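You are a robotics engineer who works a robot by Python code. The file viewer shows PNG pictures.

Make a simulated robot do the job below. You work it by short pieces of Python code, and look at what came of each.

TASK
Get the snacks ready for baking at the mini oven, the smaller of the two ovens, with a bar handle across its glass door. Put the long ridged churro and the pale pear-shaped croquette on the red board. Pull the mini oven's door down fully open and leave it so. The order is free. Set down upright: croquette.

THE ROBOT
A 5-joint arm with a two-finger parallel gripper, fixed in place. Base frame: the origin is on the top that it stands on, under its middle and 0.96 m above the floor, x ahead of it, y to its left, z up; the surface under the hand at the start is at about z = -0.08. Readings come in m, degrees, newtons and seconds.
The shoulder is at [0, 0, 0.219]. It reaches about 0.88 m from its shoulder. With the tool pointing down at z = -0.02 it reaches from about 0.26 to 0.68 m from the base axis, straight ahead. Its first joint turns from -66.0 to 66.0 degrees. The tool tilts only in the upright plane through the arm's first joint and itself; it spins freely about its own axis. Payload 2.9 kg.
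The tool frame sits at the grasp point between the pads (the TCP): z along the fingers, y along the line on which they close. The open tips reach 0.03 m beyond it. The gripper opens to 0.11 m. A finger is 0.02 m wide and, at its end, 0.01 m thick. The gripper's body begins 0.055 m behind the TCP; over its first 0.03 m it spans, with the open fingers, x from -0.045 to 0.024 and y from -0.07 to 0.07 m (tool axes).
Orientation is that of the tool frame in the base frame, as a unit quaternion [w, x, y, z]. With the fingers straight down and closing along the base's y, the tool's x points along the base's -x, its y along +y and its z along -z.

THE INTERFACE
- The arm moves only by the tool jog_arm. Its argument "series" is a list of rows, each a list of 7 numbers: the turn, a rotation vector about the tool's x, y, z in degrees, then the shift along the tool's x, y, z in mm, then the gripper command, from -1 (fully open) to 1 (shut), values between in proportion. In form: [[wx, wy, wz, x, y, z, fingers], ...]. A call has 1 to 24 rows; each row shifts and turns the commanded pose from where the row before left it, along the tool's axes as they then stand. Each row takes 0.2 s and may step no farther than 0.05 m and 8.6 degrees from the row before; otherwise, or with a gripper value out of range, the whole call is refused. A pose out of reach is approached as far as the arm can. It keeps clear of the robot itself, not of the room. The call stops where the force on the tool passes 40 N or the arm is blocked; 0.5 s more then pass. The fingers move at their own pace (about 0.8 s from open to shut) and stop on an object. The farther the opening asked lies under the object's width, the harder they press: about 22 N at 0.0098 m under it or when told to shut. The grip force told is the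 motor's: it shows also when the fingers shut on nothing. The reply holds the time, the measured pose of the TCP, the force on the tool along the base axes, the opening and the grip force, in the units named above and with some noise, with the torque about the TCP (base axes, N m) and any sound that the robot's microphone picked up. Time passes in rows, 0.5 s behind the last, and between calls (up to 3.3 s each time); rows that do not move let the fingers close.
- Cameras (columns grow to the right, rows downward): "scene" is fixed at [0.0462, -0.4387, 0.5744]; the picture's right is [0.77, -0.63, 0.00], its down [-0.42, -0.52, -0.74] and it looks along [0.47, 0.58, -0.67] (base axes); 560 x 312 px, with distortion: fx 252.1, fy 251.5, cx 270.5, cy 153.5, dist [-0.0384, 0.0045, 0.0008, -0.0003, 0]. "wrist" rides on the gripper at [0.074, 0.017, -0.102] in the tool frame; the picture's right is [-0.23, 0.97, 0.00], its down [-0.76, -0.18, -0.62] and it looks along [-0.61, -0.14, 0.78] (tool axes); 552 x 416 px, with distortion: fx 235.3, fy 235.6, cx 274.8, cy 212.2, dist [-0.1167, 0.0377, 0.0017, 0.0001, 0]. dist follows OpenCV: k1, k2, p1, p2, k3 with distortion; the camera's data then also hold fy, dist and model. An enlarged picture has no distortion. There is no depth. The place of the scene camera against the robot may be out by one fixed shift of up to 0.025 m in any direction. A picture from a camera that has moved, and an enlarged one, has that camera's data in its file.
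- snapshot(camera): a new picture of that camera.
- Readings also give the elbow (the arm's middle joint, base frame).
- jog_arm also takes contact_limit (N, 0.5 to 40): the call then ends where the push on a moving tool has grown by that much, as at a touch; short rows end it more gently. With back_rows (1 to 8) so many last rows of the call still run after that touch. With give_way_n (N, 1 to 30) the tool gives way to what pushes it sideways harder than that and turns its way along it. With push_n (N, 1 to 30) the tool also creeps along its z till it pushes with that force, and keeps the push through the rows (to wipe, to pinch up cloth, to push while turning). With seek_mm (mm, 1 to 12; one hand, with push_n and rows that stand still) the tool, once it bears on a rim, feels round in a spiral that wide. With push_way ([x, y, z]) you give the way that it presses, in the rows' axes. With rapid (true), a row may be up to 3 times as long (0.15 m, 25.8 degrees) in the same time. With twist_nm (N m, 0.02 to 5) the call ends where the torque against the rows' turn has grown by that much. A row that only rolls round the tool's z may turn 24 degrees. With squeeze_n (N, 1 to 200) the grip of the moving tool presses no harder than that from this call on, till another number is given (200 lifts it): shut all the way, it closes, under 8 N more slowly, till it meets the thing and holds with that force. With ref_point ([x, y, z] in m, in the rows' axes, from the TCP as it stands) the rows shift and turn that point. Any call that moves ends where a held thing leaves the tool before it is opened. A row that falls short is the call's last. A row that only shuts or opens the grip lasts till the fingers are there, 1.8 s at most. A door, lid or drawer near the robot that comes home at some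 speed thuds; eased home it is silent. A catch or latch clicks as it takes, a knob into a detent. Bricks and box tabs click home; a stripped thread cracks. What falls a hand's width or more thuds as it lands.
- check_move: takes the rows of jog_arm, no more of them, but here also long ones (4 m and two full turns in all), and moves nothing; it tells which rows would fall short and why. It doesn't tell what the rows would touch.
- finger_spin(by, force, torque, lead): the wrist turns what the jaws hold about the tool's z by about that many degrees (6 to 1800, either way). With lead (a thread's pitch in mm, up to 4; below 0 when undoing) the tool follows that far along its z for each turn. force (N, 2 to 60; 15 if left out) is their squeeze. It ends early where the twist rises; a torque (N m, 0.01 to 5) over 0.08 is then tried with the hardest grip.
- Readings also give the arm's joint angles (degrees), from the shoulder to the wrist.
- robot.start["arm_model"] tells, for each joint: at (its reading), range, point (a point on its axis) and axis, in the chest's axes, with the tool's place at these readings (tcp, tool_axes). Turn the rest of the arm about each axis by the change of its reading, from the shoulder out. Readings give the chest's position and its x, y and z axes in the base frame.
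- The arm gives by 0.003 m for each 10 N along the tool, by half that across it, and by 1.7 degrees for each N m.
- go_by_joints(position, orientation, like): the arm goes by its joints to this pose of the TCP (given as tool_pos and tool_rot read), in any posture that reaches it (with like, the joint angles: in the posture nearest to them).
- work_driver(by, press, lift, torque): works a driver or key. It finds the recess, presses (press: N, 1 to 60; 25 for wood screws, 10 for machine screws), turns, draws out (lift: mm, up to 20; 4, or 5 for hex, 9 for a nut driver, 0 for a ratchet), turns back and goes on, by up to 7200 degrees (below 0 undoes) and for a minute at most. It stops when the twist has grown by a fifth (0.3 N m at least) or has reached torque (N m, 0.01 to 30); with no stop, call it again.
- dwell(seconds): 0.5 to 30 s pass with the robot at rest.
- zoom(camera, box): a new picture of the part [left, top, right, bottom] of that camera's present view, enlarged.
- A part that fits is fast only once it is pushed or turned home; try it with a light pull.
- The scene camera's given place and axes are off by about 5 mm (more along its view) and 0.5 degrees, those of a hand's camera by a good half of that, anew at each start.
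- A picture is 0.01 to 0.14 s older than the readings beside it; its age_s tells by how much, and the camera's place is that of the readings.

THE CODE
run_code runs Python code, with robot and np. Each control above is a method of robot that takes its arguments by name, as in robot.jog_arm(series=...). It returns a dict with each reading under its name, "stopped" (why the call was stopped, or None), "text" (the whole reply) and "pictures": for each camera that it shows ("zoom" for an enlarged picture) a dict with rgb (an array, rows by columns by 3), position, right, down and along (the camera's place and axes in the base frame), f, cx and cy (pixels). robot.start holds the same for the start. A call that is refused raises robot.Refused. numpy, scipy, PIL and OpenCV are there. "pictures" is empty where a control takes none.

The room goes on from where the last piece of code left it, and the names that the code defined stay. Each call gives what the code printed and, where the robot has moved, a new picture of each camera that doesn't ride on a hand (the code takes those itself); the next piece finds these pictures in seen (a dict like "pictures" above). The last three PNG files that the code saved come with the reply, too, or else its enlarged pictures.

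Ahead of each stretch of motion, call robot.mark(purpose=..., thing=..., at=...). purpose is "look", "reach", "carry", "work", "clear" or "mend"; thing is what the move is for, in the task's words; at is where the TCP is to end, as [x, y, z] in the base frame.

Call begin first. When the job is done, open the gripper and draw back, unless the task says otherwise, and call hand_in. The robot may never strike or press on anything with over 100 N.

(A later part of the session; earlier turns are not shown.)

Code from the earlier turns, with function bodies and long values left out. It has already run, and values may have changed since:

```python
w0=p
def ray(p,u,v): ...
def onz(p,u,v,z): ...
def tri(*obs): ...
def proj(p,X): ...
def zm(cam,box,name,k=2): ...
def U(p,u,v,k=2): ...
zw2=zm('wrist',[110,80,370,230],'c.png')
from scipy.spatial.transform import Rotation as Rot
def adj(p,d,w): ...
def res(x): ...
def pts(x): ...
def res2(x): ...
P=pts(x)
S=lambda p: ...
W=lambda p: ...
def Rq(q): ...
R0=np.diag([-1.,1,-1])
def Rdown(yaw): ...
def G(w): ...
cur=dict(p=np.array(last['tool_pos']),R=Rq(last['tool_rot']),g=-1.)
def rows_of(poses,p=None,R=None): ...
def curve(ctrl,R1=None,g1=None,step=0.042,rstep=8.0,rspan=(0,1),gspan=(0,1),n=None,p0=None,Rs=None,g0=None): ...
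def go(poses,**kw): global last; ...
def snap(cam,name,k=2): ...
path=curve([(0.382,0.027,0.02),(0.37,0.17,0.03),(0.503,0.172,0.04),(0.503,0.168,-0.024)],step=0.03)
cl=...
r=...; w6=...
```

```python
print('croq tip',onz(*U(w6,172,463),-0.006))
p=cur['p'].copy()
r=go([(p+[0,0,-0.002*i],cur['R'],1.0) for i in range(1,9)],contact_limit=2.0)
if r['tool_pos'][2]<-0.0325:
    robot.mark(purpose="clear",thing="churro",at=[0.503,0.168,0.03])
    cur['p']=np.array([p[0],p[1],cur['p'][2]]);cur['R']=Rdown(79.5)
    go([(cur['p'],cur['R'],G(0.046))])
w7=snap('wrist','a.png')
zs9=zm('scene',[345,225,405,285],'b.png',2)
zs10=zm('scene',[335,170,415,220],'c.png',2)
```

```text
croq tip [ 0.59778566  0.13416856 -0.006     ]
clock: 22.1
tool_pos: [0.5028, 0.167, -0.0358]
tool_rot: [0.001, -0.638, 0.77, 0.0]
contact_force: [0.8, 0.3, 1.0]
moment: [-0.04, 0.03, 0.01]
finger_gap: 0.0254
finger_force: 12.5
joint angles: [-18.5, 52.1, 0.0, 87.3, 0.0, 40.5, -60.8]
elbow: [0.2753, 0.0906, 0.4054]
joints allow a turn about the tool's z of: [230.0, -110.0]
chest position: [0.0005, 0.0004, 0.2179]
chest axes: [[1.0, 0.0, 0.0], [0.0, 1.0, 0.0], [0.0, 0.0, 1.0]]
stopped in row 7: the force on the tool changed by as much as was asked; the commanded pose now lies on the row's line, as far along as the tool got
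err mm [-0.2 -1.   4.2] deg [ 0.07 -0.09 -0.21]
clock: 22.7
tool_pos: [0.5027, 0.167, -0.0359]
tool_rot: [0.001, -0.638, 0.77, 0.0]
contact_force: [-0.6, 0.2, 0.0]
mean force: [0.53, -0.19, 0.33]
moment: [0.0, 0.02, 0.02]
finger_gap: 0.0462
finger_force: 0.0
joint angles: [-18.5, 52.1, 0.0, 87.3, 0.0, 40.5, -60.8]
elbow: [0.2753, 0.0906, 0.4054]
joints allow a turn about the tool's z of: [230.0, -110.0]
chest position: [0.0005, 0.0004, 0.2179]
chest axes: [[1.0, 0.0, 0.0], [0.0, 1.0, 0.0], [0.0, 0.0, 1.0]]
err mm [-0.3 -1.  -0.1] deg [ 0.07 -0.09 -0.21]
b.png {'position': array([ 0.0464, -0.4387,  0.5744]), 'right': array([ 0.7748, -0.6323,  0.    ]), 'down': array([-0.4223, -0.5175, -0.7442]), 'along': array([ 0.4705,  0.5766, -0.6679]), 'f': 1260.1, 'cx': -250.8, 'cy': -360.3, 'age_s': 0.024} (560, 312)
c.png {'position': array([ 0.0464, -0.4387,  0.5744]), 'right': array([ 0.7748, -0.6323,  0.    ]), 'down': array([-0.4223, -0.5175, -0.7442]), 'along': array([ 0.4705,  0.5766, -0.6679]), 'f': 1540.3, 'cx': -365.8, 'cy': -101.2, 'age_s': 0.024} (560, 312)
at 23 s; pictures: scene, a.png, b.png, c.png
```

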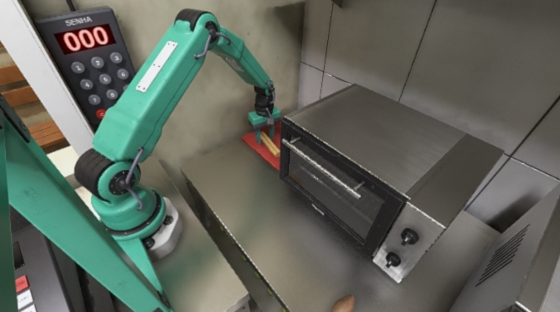

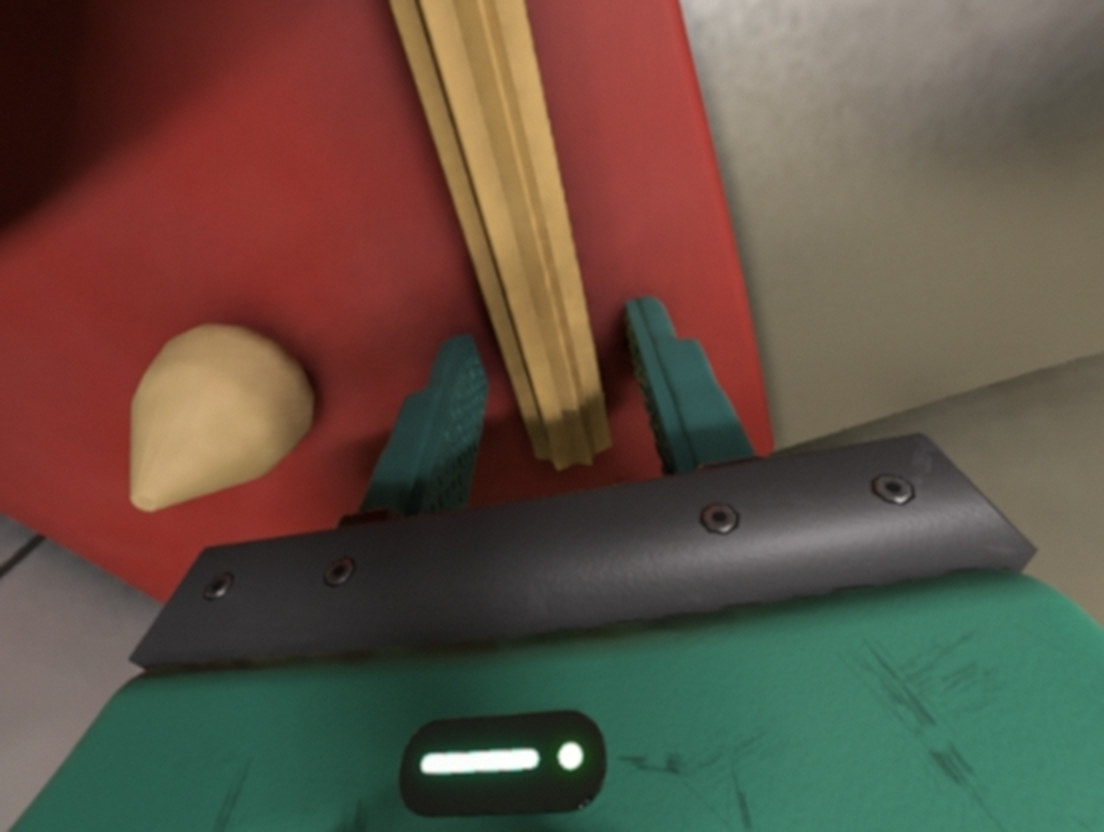

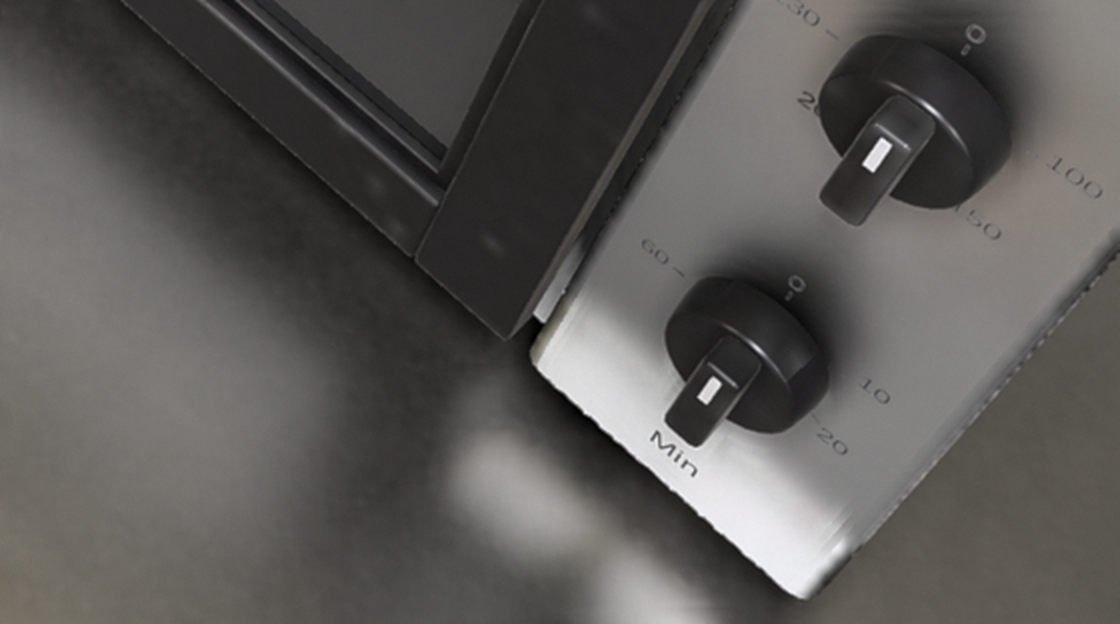

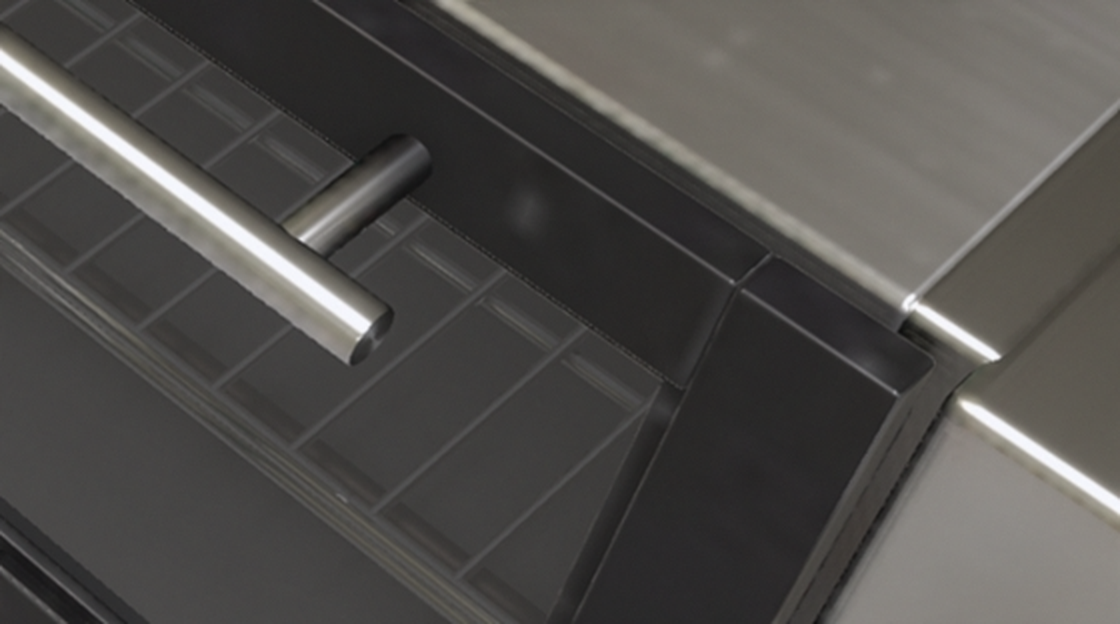

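```python
def ony(p,u,v,y):
    o,r=ray(p,u,v); return o+r*(y-o[1])/r[1]
def onx(p,u,v,x):
    o,r=ray(p,u,v); return o+r*(x-o[0])/r[0]
print('door top R front/back',onz(*U(S(zs10),899,395),0.172),onz(*U(S(zs10),932,360),0.172))
print('door bottom R',onx(*U(S(zs9),507,340),0.4115))
print('bar',onz(*U(S(zs10),372,334),0.156))
o,r1=ray(*U(S(zs10),353,364));_,r2=ray(*U(S(zs10),391,306));print('dia',np.arccos(r1@r2)*np.linalg.norm(P['hR']-o))
H=np.array([0.420,-0.054]);B0=np.array([0.372,0.156])
def doorpt(b,th):
    t=np.radians(th);d=np.array(b)-H
    return H+np.array([d[0]*np.cos(t)-d[1]*np.sin(t),d[0]*np.sin(t)+d[1]*np.cos(t)])
def hpose(th,yg,fe,depth=0.016):
    bx,bz=doorpt(B0,th);psi=np.arctan2(yg,bx);f=np.arctan(np.tan(np.radians(fe))/np.cos(psi))
    z=np.array([np.sin(f)*np.cos(psi),np.sin(f)*np.sin(psi),-np.cos(f)])
    y=np.cross([0,1,0],z);y/=np.linalg.norm(y);xx=np.cross(y,z)
    return np.array([bx,yg,bz])-depth*z,np.stack([xx,y,z],1)
for yg in(-0.15,-0.2,-0.24,-0.265):
  for th in (35,40,45,50):
    q,Q=hpose(th,yg,th-25);wr=q-0.201*Q[:,2]
    print(yg,th,q.round(3),round(np.linalg.norm(wr-[0,0,0.218]),3),robot.check_move(series=rows_of([(q,Q,0.)]))['text'][:110].replace('\n',' | '))
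```

```text
door top R front/back [ 0.41115835 -0.38143704  0.172     ] [ 0.42149777 -0.38116691  0.172     ]
door bottom R [ 0.4115     -0.38073115 -0.06256806]
bar [ 0.37158754 -0.31699851  0.156     ]
dia 0.011377560670158233
-0.15 35 [ 0.257 -0.148  0.106] 0.271 would fall short: row 1 (row 1: the arm can't take that pose from this posture; short by 0.236 m and 11.0 degr
-0.15 40 [ 0.244 -0.148  0.091] 0.234 would fall short: row 1 (row 1: the arm can't take that pose from this posture; short by 0.285 m and 17.0 degr
-0.15 45 [ 0.232 -0.147  0.075] 0.2 would fall short: row 1 (row 1: the arm can't take that pose from this posture; short by 0.334 m and 23.0 degr
-0.15 50 [ 0.222 -0.146  0.058] 0.168 would fall short: row 1 (row 1: the arm can't take that pose from this posture; short by 0.336 m and 28.0 degr
-0.2 35 [ 0.257 -0.198  0.106] 0.293 would fall short: row 1 (row 1: the arm can't take that pose from this posture; short by 0.278 m and 13.0 degr
-0.2 40 [ 0.244 -0.197  0.091] 0.256 would fall short: row 1 (row 1: the arm can't take that pose from this posture; short by 0.372 m and 20.0 degr
-0.2 45 [ 0.232 -0.196  0.075] 0.221 would fall short: row 1 (row 1: the arm can't take that pose from this posture; short by 0.373 m and 25.0 degr
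-0.2 50 [ 0.222 -0.194  0.058] 0.189 would fall short: row 1 (row 1: the arm can't take that pose from this posture; short by 0.377 m and 31.0 degr
-0.24 35 [ 0.257 -0.237  0.106] 0.315 would fall short: row 1 (row 1: the arm can't take that pose from this posture; short by 0.346 m and 15.0 degr
-0.24 40 [ 0.244 -0.236  0.091] 0.276 would fall short: row 1 (row 1: the arm can't take that pose from this posture; short by 0.397 m and 21.0 degr
-0.24 45 [ 0.232 -0.235  0.075] 0.241 would fall short: row 1 (row 1: the arm can't take that pose from this posture; short by 0.398 m and 28.0 degr
-0.24 50 [ 0.222 -0.234  0.057] 0.21 would fall short: row 1 (row 1: the arm can't take that pose from this posture; short by 0.449 m and 34.0 degr
-0.265 35 [ 0.257 -0.262  0.106] 0.329 would fall short: row 1 (row 1: the arm can't take that pose from this posture; short by 0.375 m and 15.0 degr
-0.265 40 [ 0.244 -0.261  0.091] 0.29 would fall short: row 1 (row 1: the arm can't take that pose from this posture; short by 0.423 m and 22.0 degr
-0.265 45 [ 0.232 -0.259  0.075] 0.254 would fall short: row 1 (row 1: the arm can't take that pose from this posture; short by 0.423 m and 29.0 degr
-0.265 50 [ 0.222 -0.258  0.057] 0.224 would fall short: row 1 (row 1: the arm can't take that pose from this posture; short by 0.471 m and 36.0 degr
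at 23 s; pictures: scene
```

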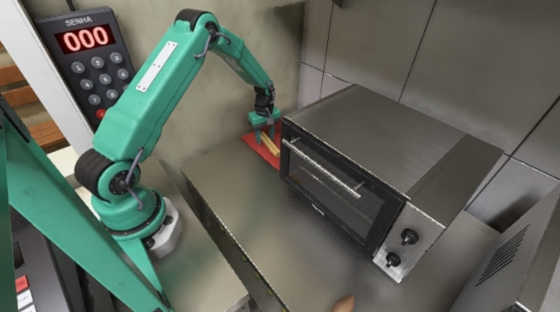

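```python
def Rt(p,f,roll):
    psi=np.arctan2(p[1],p[0])
    return Rot.from_euler('z',psi).as_matrix()@Rot.from_euler('y',-f,degrees=True).as_matrix()@Rdown(roll)
def params(p,R):
    psi=np.arctan2(p[1],p[0]);A=Rot.from_euler('z',-psi).as_matrix()@R
    f=np.degrees(np.arctan2(A[0,2],-A[2,2]));B=Rot.from_euler('y',f,degrees=True).as_matrix()@A@R0.T
    return f,np.degrees(np.arctan2(B[1,0],B[0,0]))
def curve5(ctrl,R1,g1=None,span=(0,1),**kw):
    ps=curve(ctrl,None,g1,**kw);a=np.array(params(cur['p'],cur['R']));b=np.array(params(ctrl[-1],R1))
    L=np.cumsum(np.linalg.norm(np.diff([cur['p']]+[q for q,_,_ in ps],axis=0),axis=1));s=np.clip((L/L[-1]-span[0])/(span[1]-span[0]),0,1)
    return [(q,Rt(q,*(a+(b-a)*t)),g) for (q,_,g),t in zip(ps,s)]
YG=-0.24
q0,Q0=hpose(0,YG,10);pre=q0-0.055*Q0[:,2]
print(q0,Q0,params(q0,Q0))
path=curve5([(0.503,0.172,0.20),(0.46,0.17,0.36),(0.36,-0.19,0.31),pre],Q0,G(0.032),span=(0.3,0.95),gspan=(0.3,0.8),step=0.046)
for q,Q,g in path: print(q.round(3),'tip z',round(q[2]-0.03,3),'cam',(q+Q@[0.09,0.017,-0.085]).round(3))
chk=path[::2]+[path[-1],(q0,Q0,0.)]+[(*hpose(t,YG,10+6*t/42),0.) for t in (7,14,21,28,35,39,42,44,46)]
print(len(path),len(chk),robot.check_move(series=rows_of(chk))['text'])
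```

```text
[ 0.3692389  -0.23821865  0.17165896] [[-0.01933305 -0.98480775  0.1725686 ]
 [-0.99378298  0.         -0.11133458]
 [ 0.10964316 -0.17364818 -0.97868518]] (np.float64(11.850942031440121), np.float64(122.26871567191895))
[ 0.503  0.168 -0.019] tip z -0.049 cam [0.47  0.083 0.066]
[0.502 0.169 0.016] tip z -0.014 cam [0.469 0.083 0.101]
[0.5   0.168 0.06 ] tip z 0.03 cam [0.467 0.082 0.145]
[0.496 0.164 0.104] tip z 0.074 cam [0.463 0.079 0.189]
[0.49  0.157 0.147] tip z 0.117 cam [0.456 0.072 0.232]
[0.481 0.143 0.189] tip z 0.159 cam [0.449 0.056 0.273]
[0.47  0.12  0.225] tip z 0.195 cam [0.442 0.032 0.309]
[0.456 0.09  0.255] tip z 0.225 cam [ 0.432 -0.     0.338]
[0.441 0.053 0.275] tip z 0.245 cam [ 0.418 -0.037  0.358]
[0.427 0.013 0.287] tip z 0.257 cam [ 0.403 -0.077  0.37 ]
[ 0.413 -0.028  0.293] tip z 0.263 cam [ 0.388 -0.118  0.376]
[ 0.399 -0.071  0.292] tip z 0.262 cam [ 0.373 -0.159  0.376]
[ 0.387 -0.113  0.287] tip z 0.257 cam [ 0.359 -0.2    0.372]
[ 0.376 -0.155  0.276] tip z 0.246 cam [ 0.347 -0.239  0.363]
[ 0.366 -0.195  0.259] tip z 0.229 cam [ 0.337 -0.277  0.348]
[ 0.361 -0.222  0.239] tip z 0.209 cam [ 0.329 -0.303  0.329]
[ 0.36  -0.232  0.225] tip z 0.195 cam [ 0.327 -0.312  0.316]
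17 20 every row is in reach
at 23 s; pictures: scene
```

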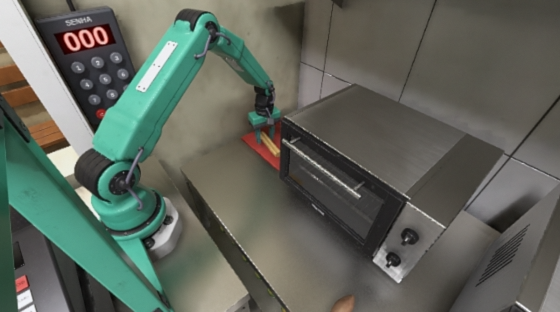

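```python
robot.mark(purpose="reach",thing="mini oven door handle",at=[float(a) for a in q0])
path=curve5([(0.503,0.172,0.20),(0.46,0.16,0.31),(0.36,-0.19,0.285),pre],Q0,G(0.032),span=(0.3,0.95),gspan=(0.3,0.6),step=0.047)
print([(round(q[1],3),round(q[2]-0.03,3)) for q,_,_ in path])
go(path)
w8=snap('wrist','a.png')
zs11=zm('scene',[235,105,305,180],'b.png',2)
zs12=zm('scene',[280,90,410,220],'c.png',2)
```

```text
[(np.float64(0.168), np.float64(-0.048)), (np.float64(0.168), np.float64(-0.014)), (np.float64(0.167), np.float64(0.032)), (np.float64(0.162), np.float64(0.076)), (np.float64(0.151), np.float64(0.12)), (np.float64(0.131), np.float64(0.159)), (np.float64(0.102), np.float64(0.19)), (np.float64(0.066), np.float64(0.213)), (np.float64(0.026), np.float64(0.228)), (np.float64(-0.016), np.float64(0.235)), (np.float64(-0.059), np.float64(0.238)), (np.float64(-0.102), np.float64(0.237)), (np.float64(-0.145), np.float64(0.231)), (np.float64(-0.188), np.float64(0.221)), (np.float64(-0.219), np.float64(0.207)), (np.float64(-0.232), np.float64(0.195))]
clock: 26.5
tool_pos: [0.3579, -0.229, 0.2261]
tool_rot: [0.023, -0.701, 0.706, -0.101]
contact_force: [0.4, 0.1, 0.6]
moment: [0.02, 0.0, -0.04]
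finger_gap: 0.033
finger_force: 0.1
joint angles: [32.7, 6.8, 0.0, 110.5, 0.0, 50.9, -122.3]
elbow: [0.0576, -0.0366, 0.5555]
joints allow a turn about the tool's z of: [290.0, -50.0]
chest position: [0.0005, 0.0004, 0.2179]
chest axes: [[1.0, 0.0, 0.0], [0.0, 1.0, 0.0], [0.0, 0.0, 1.0]]
err mm [-1.8  3.1  0.6] deg [ 0.03 -0.06  0.16]
b.png {'position': array([ 0.0464, -0.4387,  0.5744]), 'right': array([ 0.7747, -0.6323,  0.    ]), 'down': array([-0.4223, -0.5175, -0.7442]), 'along': array([ 0.4706,  0.5766, -0.6679]), 'f': 1043.6, 'cx': 281.9, 'cy': 201.7, 'age_s': 0.053} (560, 312)
c.png {'position': array([ 0.0464, -0.4387,  0.5744]), 'right': array([ 0.7747, -0.6323,  0.    ]), 'down': array([-0.4223, -0.5175, -0.7442]), 'along': array([ 0.4706,  0.5766, -0.6679]), 'f': 594.8, 'cx': 101.6, 'cy': 152.5, 'age_s': 0.053} (560, 312)
at 26 s; pictures: scene, a.png, b.png, c.png
```

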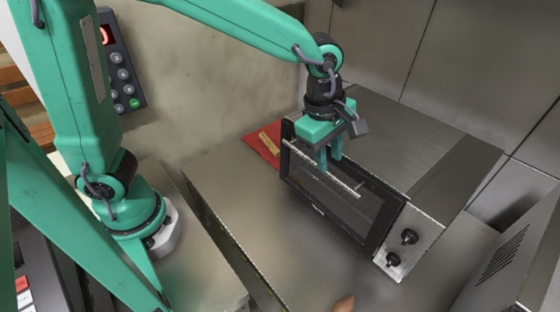

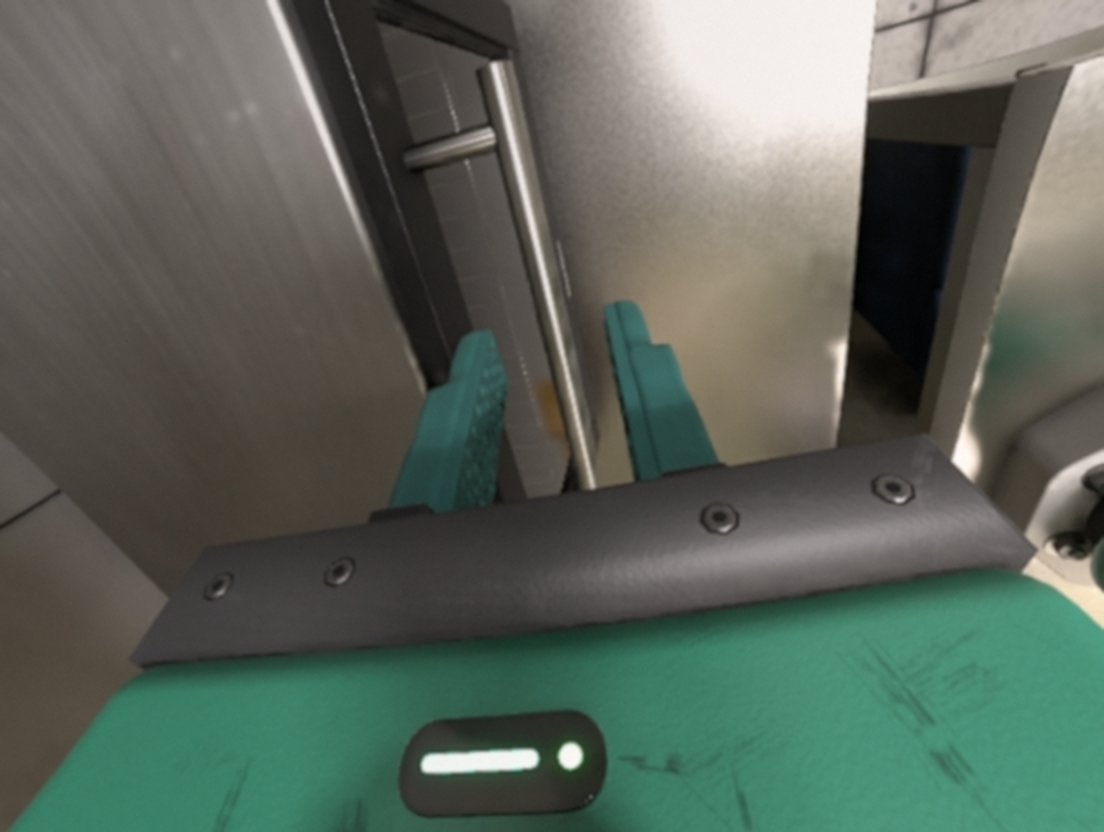

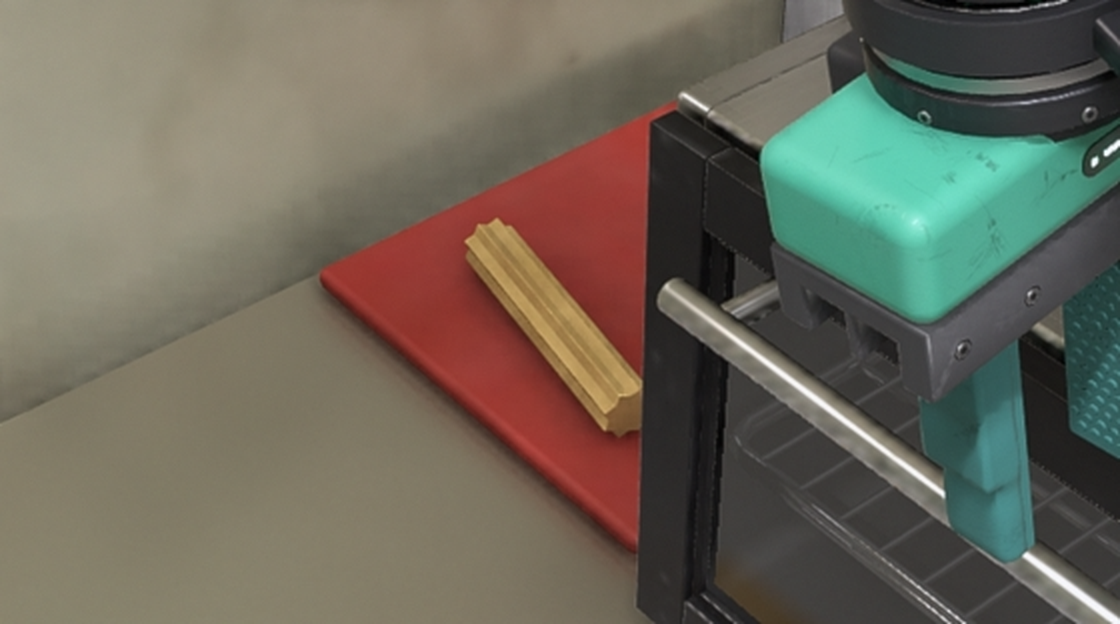

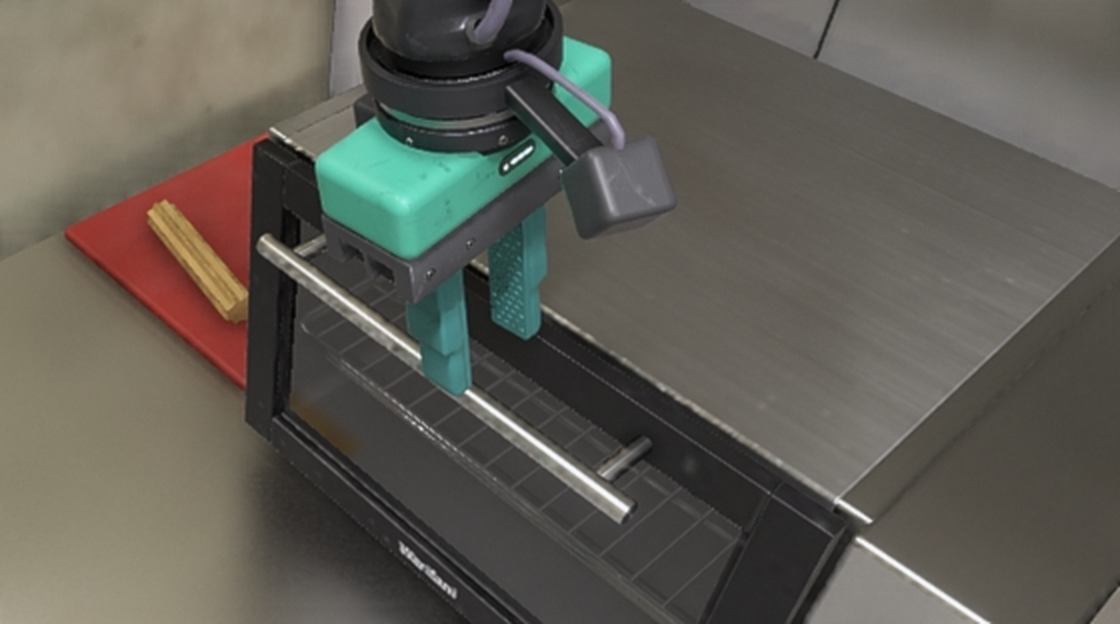

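```python
def Wt(p):
    Mb=np.stack([p['right'],p['down'],p['along']],1);Mt=R0.T@np.stack([w0['right'],w0['down'],w0['along']],1)
    q=dict(p);q['position']=p['position']+Mb@np.linalg.inv(Mt)@np.array([-0.002,-0.0028,0.001]);return q
print('hR',tri(U(Wt(w8),496,68),U(S(zs10),372,334),U(Wt(zw2),127,456)),tri(U(Wt(w8),496,68),U(Wt(zw2),127,456)))
print('postR',tri(U(Wt(w8),408,160),U(S(zs10),414,152),U(Wt(zw2),246,540)))
for uv in[(496,68),(530,230),(562,370),(587,485)]:print(onz(*U(Wt(w8),*uv),0.156).round(4))
for uv in[(330,10),(430,340)]:print('door edge',onz(*U(Wt(w8),*uv),0.172).round(4))
```

```text
hR (array([ 0.3705, -0.3164,  0.1587]), [0.0031, 0.0015, 0.002]) (array([ 0.3686, -0.3127,  0.1663]), [0.0014, 0.0014])
postR (array([ 0.4104, -0.2968,  0.1573]), [0.0024, 0.0012, 0.0015])
[ 0.3729 -0.3142  0.156 ]
[ 0.3745 -0.2617  0.156 ]
[ 0.375  -0.2031  0.156 ]
[ 0.3761 -0.1387  0.156 ]
door edge [ 0.4143 -0.3395  0.172 ]
door edge [ 0.4209 -0.2311  0.172 ]
at 26 s; pictures: none, as the robot has not moved
```

```python
B0=np.array([0.3725,0.157])
q0,Q0=hpose(0,YG,10)
r=go(curve5([q0],Q0,step=0.02))
if not r['stopped'] and np.linalg.norm(r['contact_force'])<4:
    go([(cur['p'],cur['R'],1.0)],squeeze_n=16)
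w9=snap('wrist','a.png')
zs13=zm('scene',[290,130,390,220],'c.png',2)
```

```text
clock: 27.6
tool_pos: [0.3685, -0.2376, 0.175]
tool_rot: [0.022, -0.701, 0.706, -0.1]
contact_force: [0.0, 0.0, 0.5]
moment: [-0.03, 0.01, 0.01]
finger_gap: 0.033
finger_force: 0.1
joint angles: [32.8, 12.7, 0.0, 112.5, 0.0, 42.9, -122.4]
elbow: [0.086, -0.0542, 0.5449]
joints allow a turn about the tool's z of: [290.0, -50.0]
chest position: [0.0005, 0.0004, 0.2179]
chest axes: [[1.0, 0.0, 0.0], [0.0, 1.0, 0.0], [0.0, 0.0, 1.0]]
err mm [-1.2  0.6  2.3] deg [0.02 0.1  0.15]
clock: 29.0
tool_pos: [0.3688, -0.2378, 0.175]
tool_rot: [0.023, -0.7, 0.706, -0.101]
contact_force: [0.0, 0.3, 0.4]
mean force: [0.17, -0.28, -0.01]
moment: [-0.03, -0.01, -0.02]
finger_gap: 0.012
finger_force: 14.0
joint angles: [32.8, 12.7, 0.0, 112.5, 0.0, 42.9, -122.3]
elbow: [0.086, -0.0542, 0.5449]
joints allow a turn about the tool's z of: [290.0, -50.0]
chest position: [0.0005, 0.0004, 0.2179]
chest axes: [[1.0, 0.0, 0.0], [0.0, 1.0, 0.0], [0.0, 0.0, 1.0]]
err mm [-0.9  0.4  2.3] deg [ 0.03 -0.08  0.08]
c.png {'position': array([ 0.0464, -0.4387,  0.5744]), 'right': array([ 0.7748, -0.6323,  0.    ]), 'down': array([-0.4223, -0.5175, -0.7442]), 'along': array([ 0.4705,  0.5766, -0.6679]), 'f': 862.4, 'cx': 39.8, 'cy': 81.4, 'age_s': 0.044} (560, 312)
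at 29 s; pictures: scene, a.png, c.png
```

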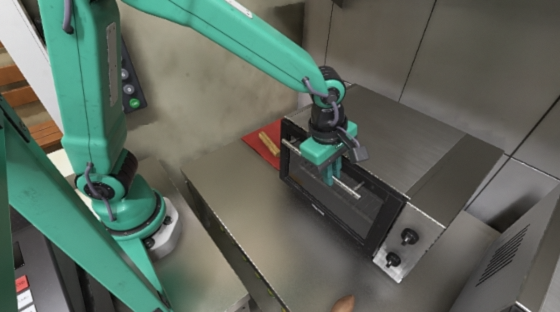

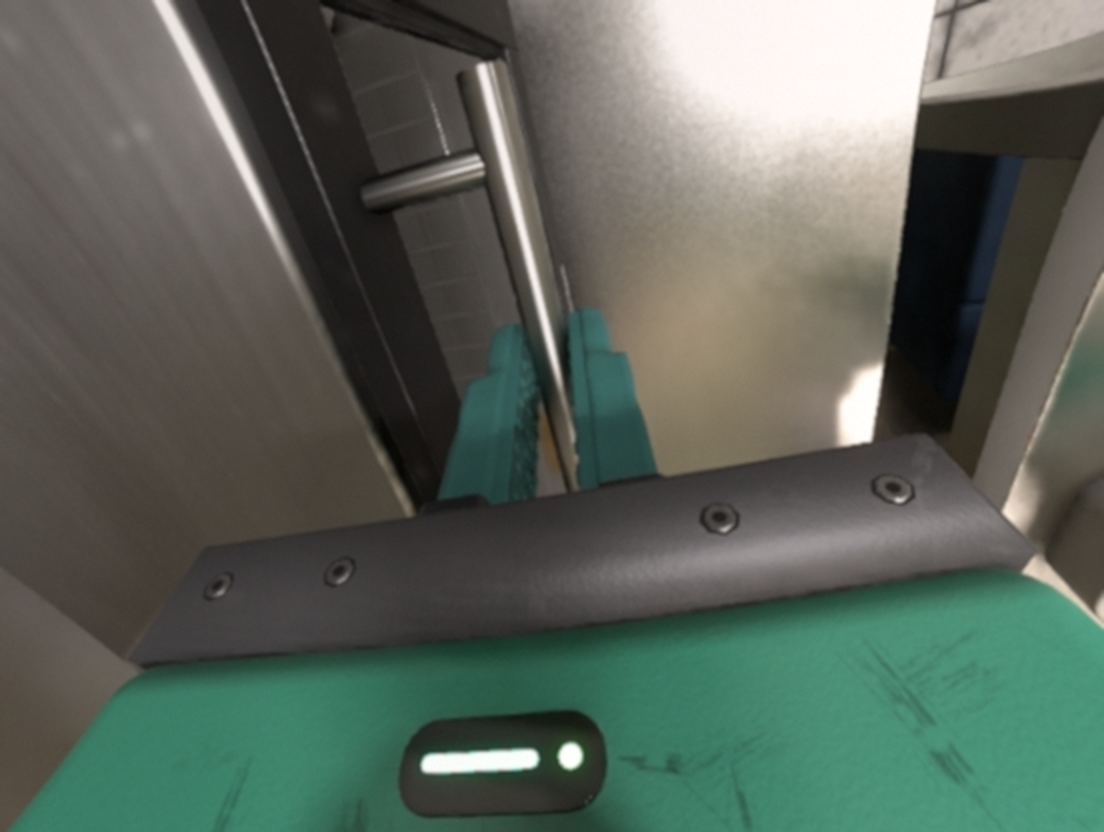

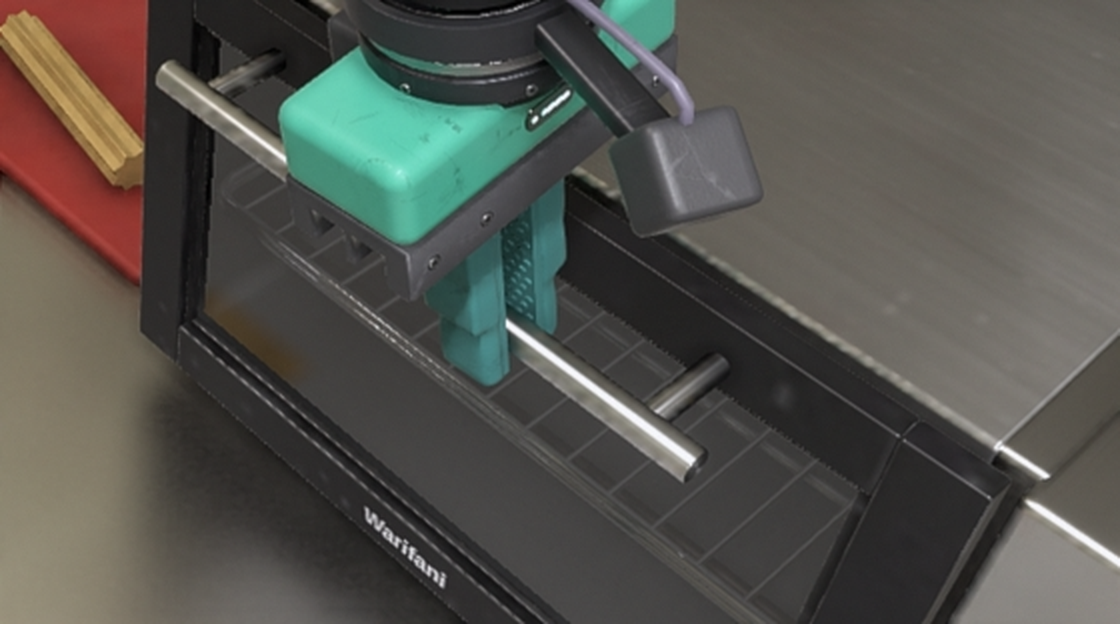

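```python
H=np.array([0.418,-0.056])
FE=lambda t:10+7*t/43
robot.mark(purpose="work",thing="mini oven door",at=[float(a) for a in hpose(43,YG,17)[0]])
r=go([(*hpose(t,YG,FE(t)),1.0) for t in (0.7,2,4,6.5,9.5,12.5,15.5,18.5,20.8,22)])
w10=snap('wrist','a.png')
zs14=zm('scene',[240,120,410,280],'c.png',3)
```

```text
clock: 31.5
tool_pos: [0.2918, -0.2367, 0.1423]
tool_rot: [0.019, -0.69, 0.707, -0.151]
contact_force: [-0.5, -3.6, 0.9]
moment: [-0.04, -0.04, -0.07]
finger_gap: 0.0116
finger_force: 14.3
joint angles: [38.9, 4.6, 0.0, 130.8, 0.0, 27.1, -127.6]
elbow: [0.0428, -0.0345, 0.5577]
joints allow a turn about the tool's z of: [300.0, -40.0]
chest position: [0.0005, 0.0004, 0.2179]
chest axes: [[1.0, 0.0, 0.0], [0.0, 1.0, 0.0], [0.0, 0.0, 1.0]]
err mm [-0.5  0.3  2.6] deg [-0.01 -0.3  -0.08]
c.png {'position': array([ 0.0464, -0.4387,  0.5744]), 'right': array([ 0.7748, -0.6323,  0.    ]), 'down': array([-0.4223, -0.5175, -0.7442]), 'along': array([ 0.4706,  0.5766, -0.6679]), 'f': 481.1, 'cx': 173.4, 'cy': 64.9, 'age_s': 0.036} (560, 312)
at 31 s; pictures: scene, a.png, c.png
```

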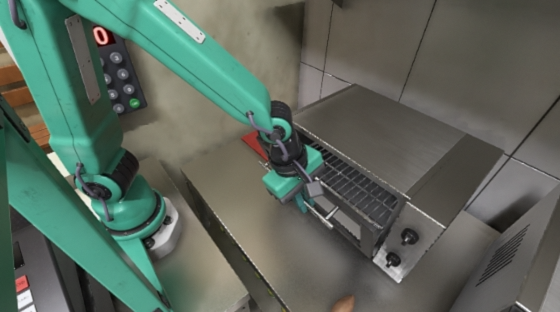

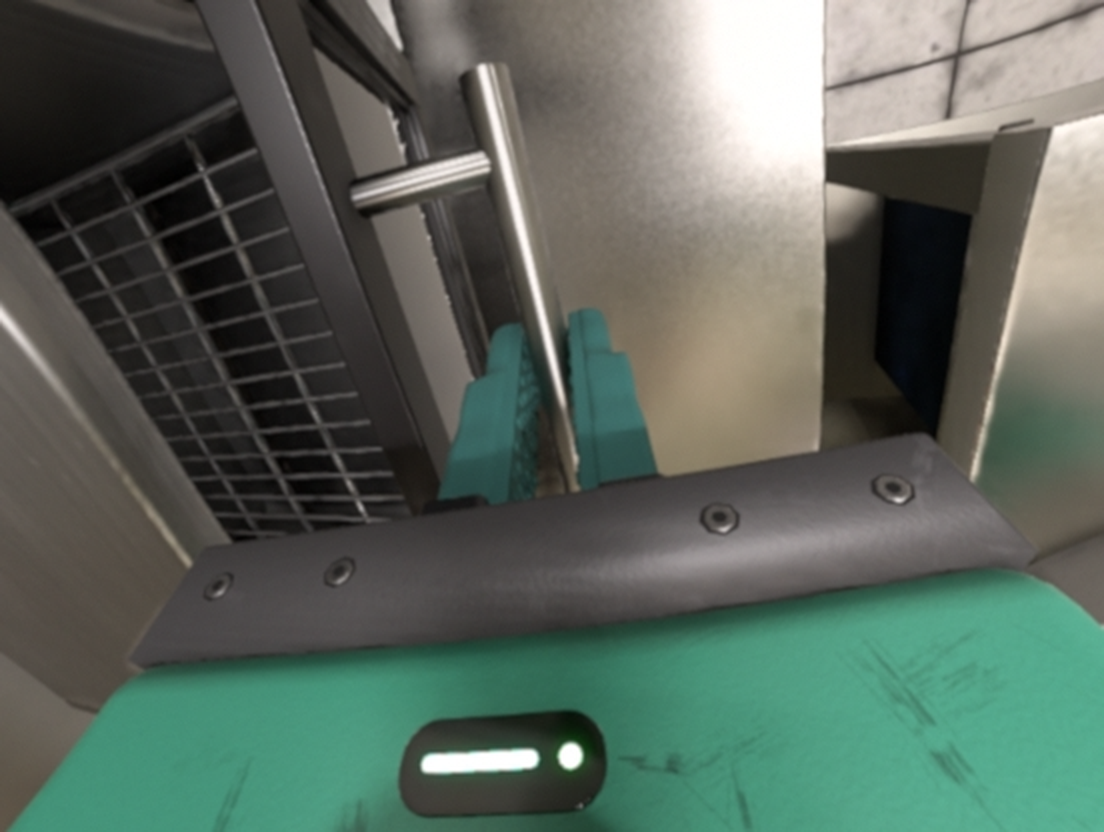

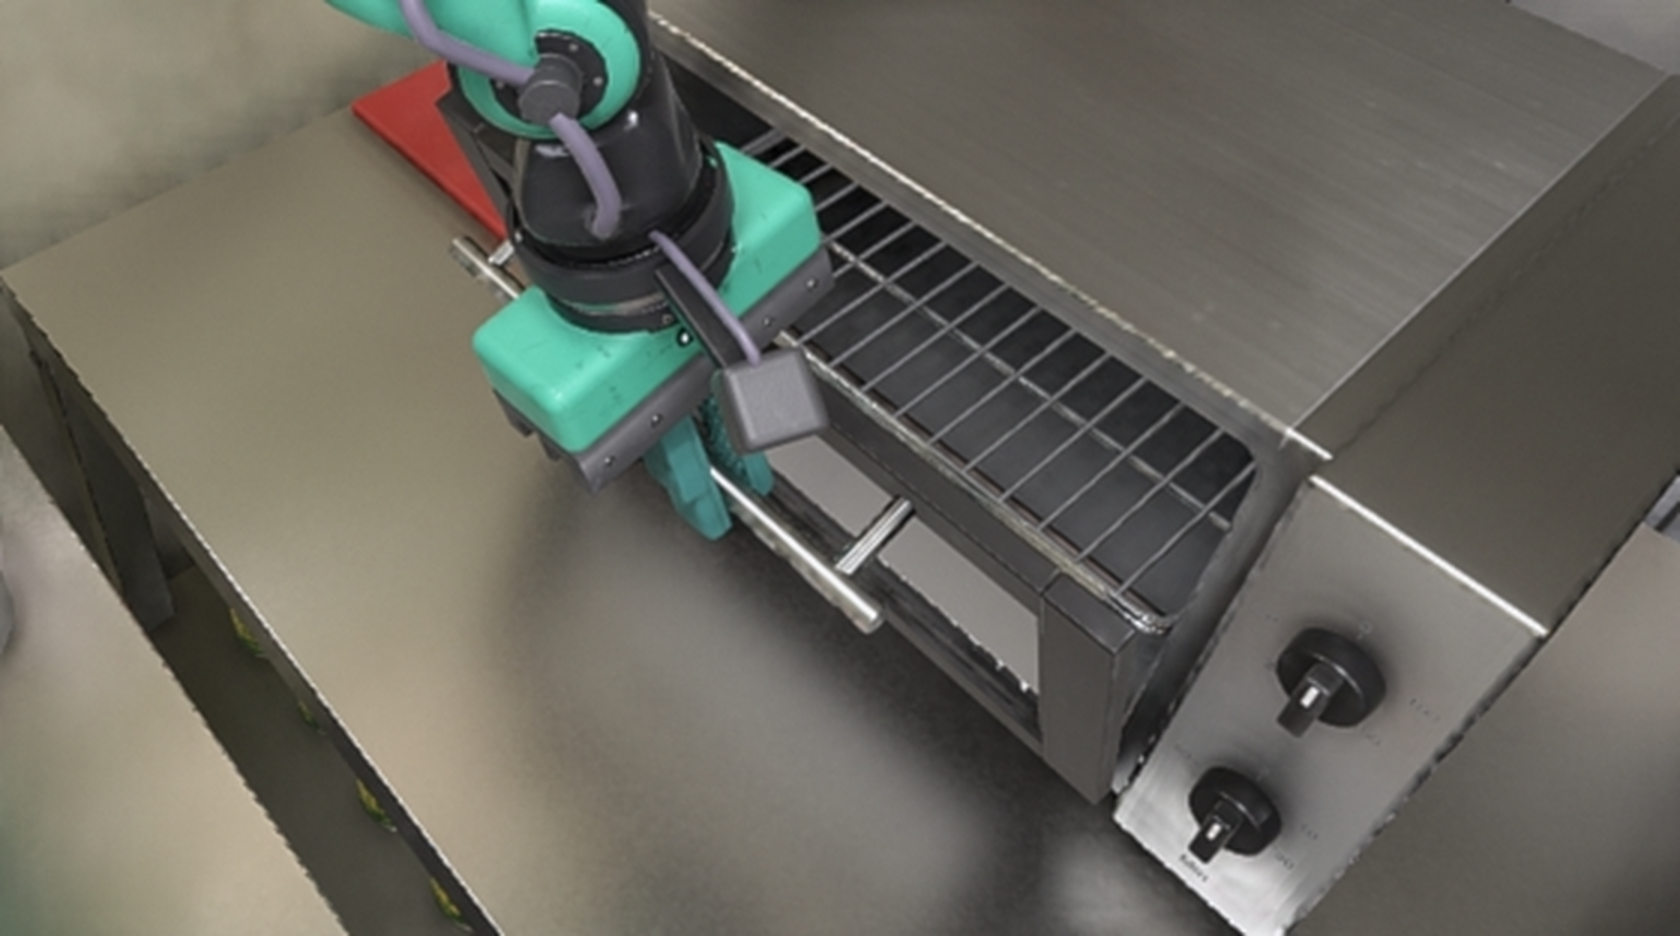

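```python
path=[(*hpose(t,YG,FE(t)),1.0) for t in (23.2,25.5,28.5,31.5,34.5,37.3,39.6,41.2,42,42,42,42)]
r=go(path)
w11=snap('wrist','a.png')
zs15=zm('scene',[230,140,410,310],'c.png',3)
```

```text
clock: 33.9
tool_pos: [0.2375, -0.2351, 0.0894]
tool_rot: [0.005, -0.678, 0.708, -0.198]
contact_force: [-0.3, 3.6, 0.5]
mean force: [-0.81, 1.8, 0.81]
moment: [0.15, -0.16, -0.1]
finger_gap: 0.0116
finger_force: 14.2
joint angles: [44.7, 5.4, 0.0, 144.7, 0.0, 7.1, -132.3]
elbow: [0.0421, -0.041, 0.5539]
joints allow a turn about the tool's z of: [300.0, -40.0]
chest position: [0.0005, 0.0004, 0.2179]
chest axes: [[1.0, 0.0, 0.0], [0.0, 1.0, 0.0], [0.0, 0.0, 1.0]]
err mm [0.3 0.5 2.8] deg [ 0.21  0.15 -0.08]
c.png {'position': array([ 0.0464, -0.4387,  0.5744]), 'right': array([ 0.7748, -0.6323,  0.    ]), 'down': array([-0.4223, -0.5175, -0.7442]), 'along': array([ 0.4705,  0.5766, -0.6679]), 'f': 450.5, 'cx': 188.7, 'cy': 24.4, 'age_s': 0.027} (560, 312)
at 34 s; pictures: scene, a.png, c.png
```

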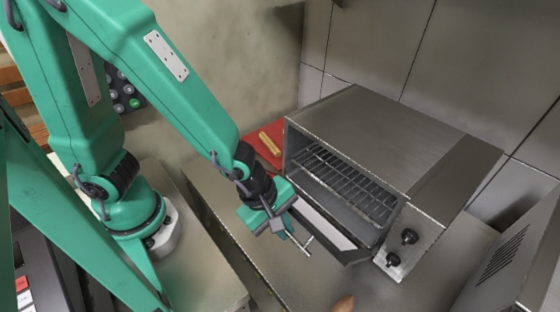

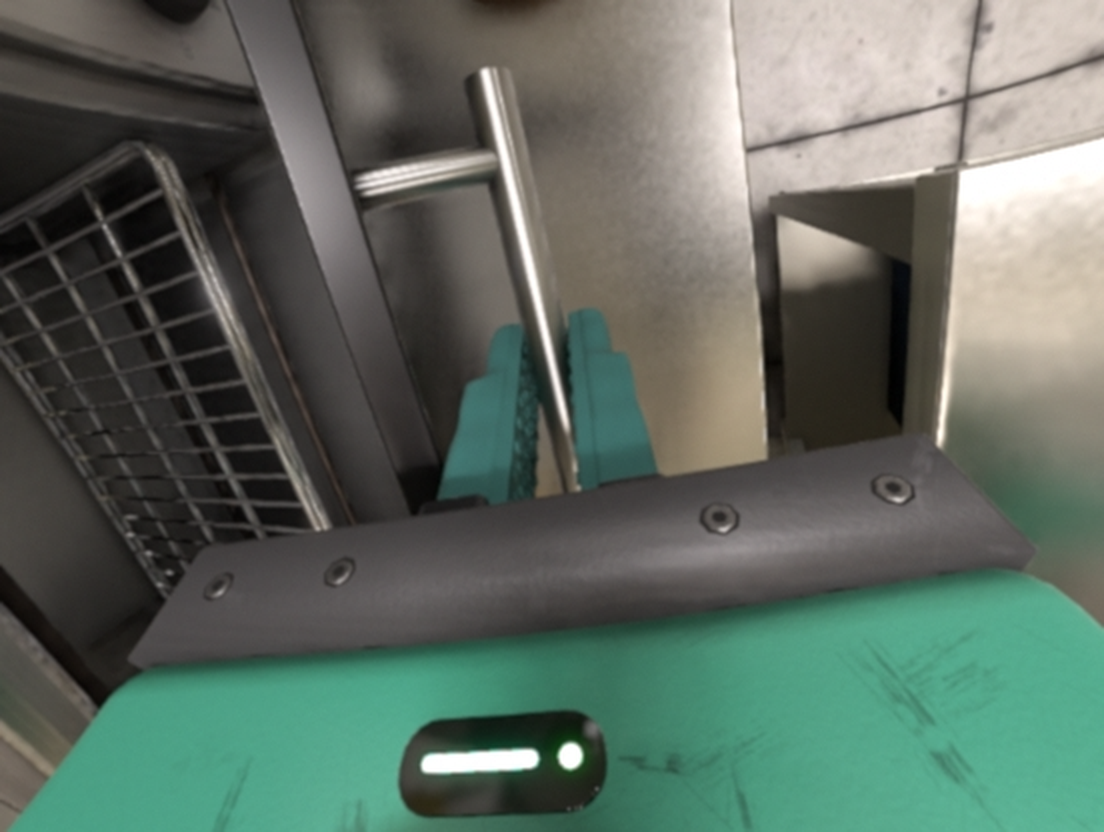

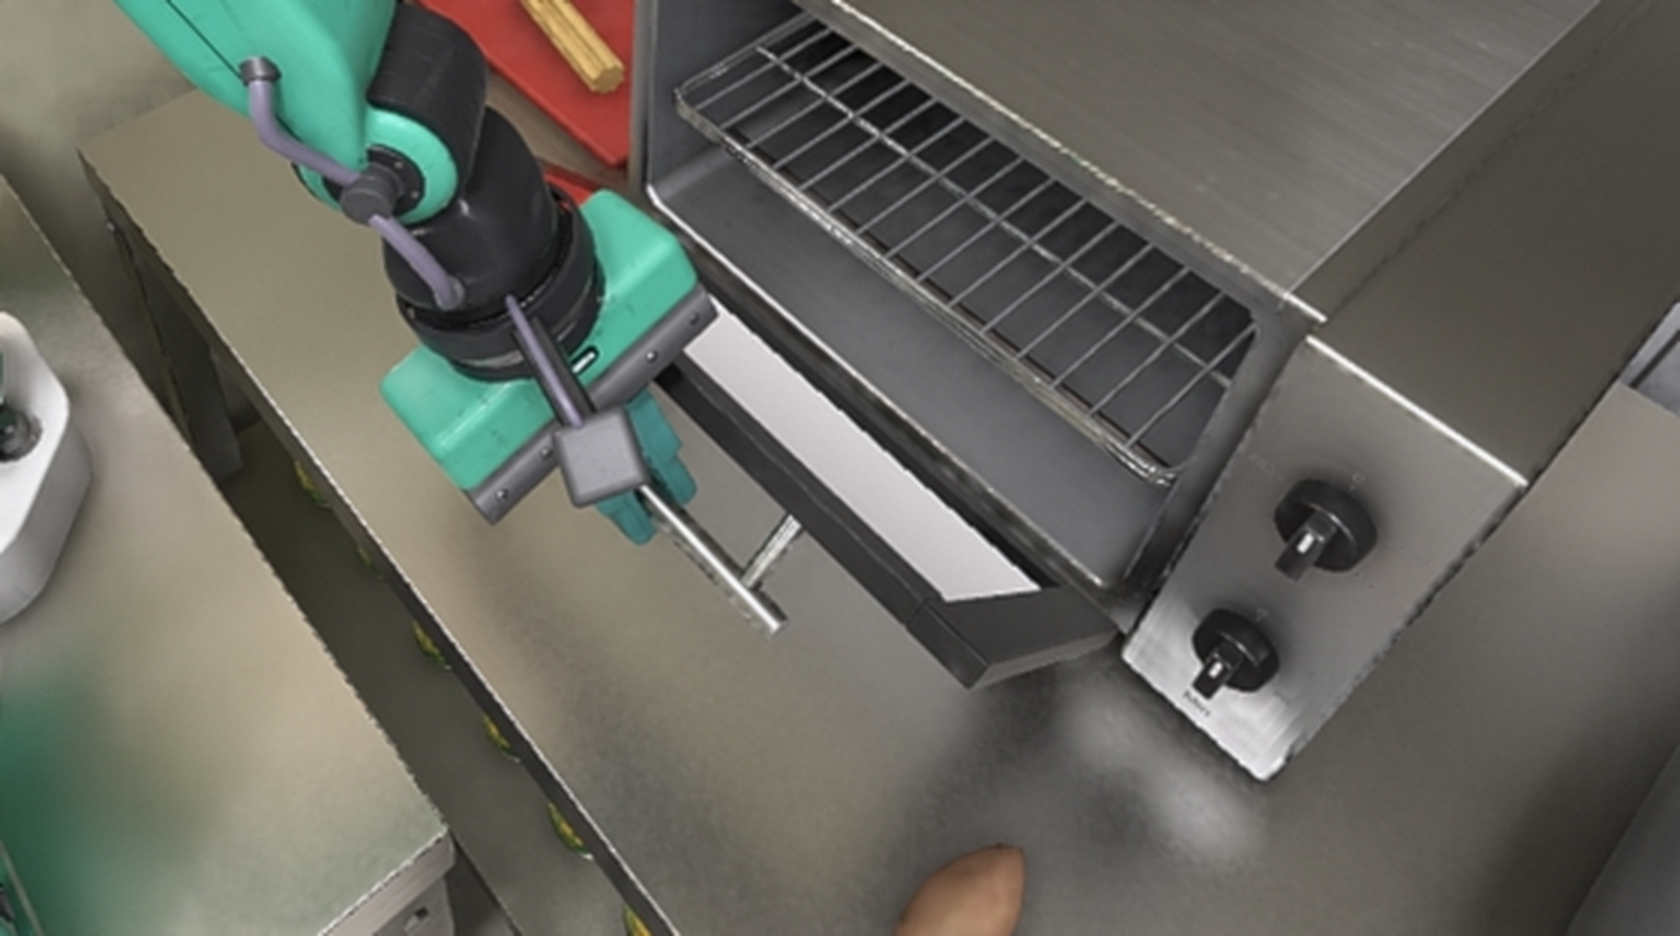

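```python
print('corner',ony(*U(S(zs14),1117,654,3),-0.3813),doorpt([0.4112,0.172],22))
print('corner',ony(*U(S(zs15),972,688,3),-0.3813),doorpt([0.4112,0.172],42),ony(*U(S(zs15),990,664,3),-0.3813),doorpt([0.423,0.172],42))
print('bar',ony(*U(S(zs15),777,626,3),-0.317),doorpt([0.3716,0.156],42))
print('brown snack edge',onz(*U(W(zw2),103,78),-0.066),onz(*U(S(zs15),930,872,3),-0.06))
robot.mark(purpose="clear",thing="mini oven door handle",at=[float(a) for a in cur['p']-0.06*cur['R'][:,2]])
go([(cur['p'],cur['R'],G(0.020))])
w12=snap('wrist','a.png')
zs16=zm('scene',[230,140,410,310],'c.png',3)
```

```text
corner [ 0.32317893 -0.3813      0.15540147] [0.32628485 0.15285059]
corner [ 0.25564891 -0.3813      0.1142963 ] [0.26038484 0.10888693] [ 0.2625517  -0.3813      0.12207197] [0.26915395 0.11678267]
bar [ 0.235083   -0.317       0.08227378] [0.24166239 0.07049904]
brown snack edge [ 0.26848649 -0.38277973 -0.066     ] [ 0.26922409 -0.39114799 -0.06      ]
clock: 34.7
tool_pos: [0.2371, -0.235, 0.0888]
tool_rot: [0.005, -0.678, 0.707, -0.202]
contact_force: [-0.5, 0.8, 0.5]
mean force: [-0.78, 0.93, 0.03]
moment: [-0.01, 0.02, 0.03]
finger_gap: 0.0197
finger_force: 0.0
joint angles: [44.9, 5.4, 0.0, 144.9, 0.0, 6.3, -132.5]
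elbow: [0.0421, -0.041, 0.5539]
joints allow a turn about the tool's z of: [300.0, -40.0]
chest position: [0.0005, 0.0004, 0.2179]
chest axes: [[1.0, 0.0, 0.0], [0.0, 1.0, 0.0], [0.0, 0.0, 1.0]]
err mm [-0.1  0.6  2.2] deg [-0.14 -0.16 -0.01]
c.png {'position': array([ 0.0464, -0.4387,  0.5744]), 'right': array([ 0.7748, -0.6323,  0.    ]), 'down': array([-0.4223, -0.5175, -0.7442]), 'along': array([ 0.4705,  0.5766, -0.6679]), 'f': 450.5, 'cx': 188.7, 'cy': 24.4, 'age_s': 0.029} (560, 312)
at 35 s; pictures: scene, a.png, c.png
```

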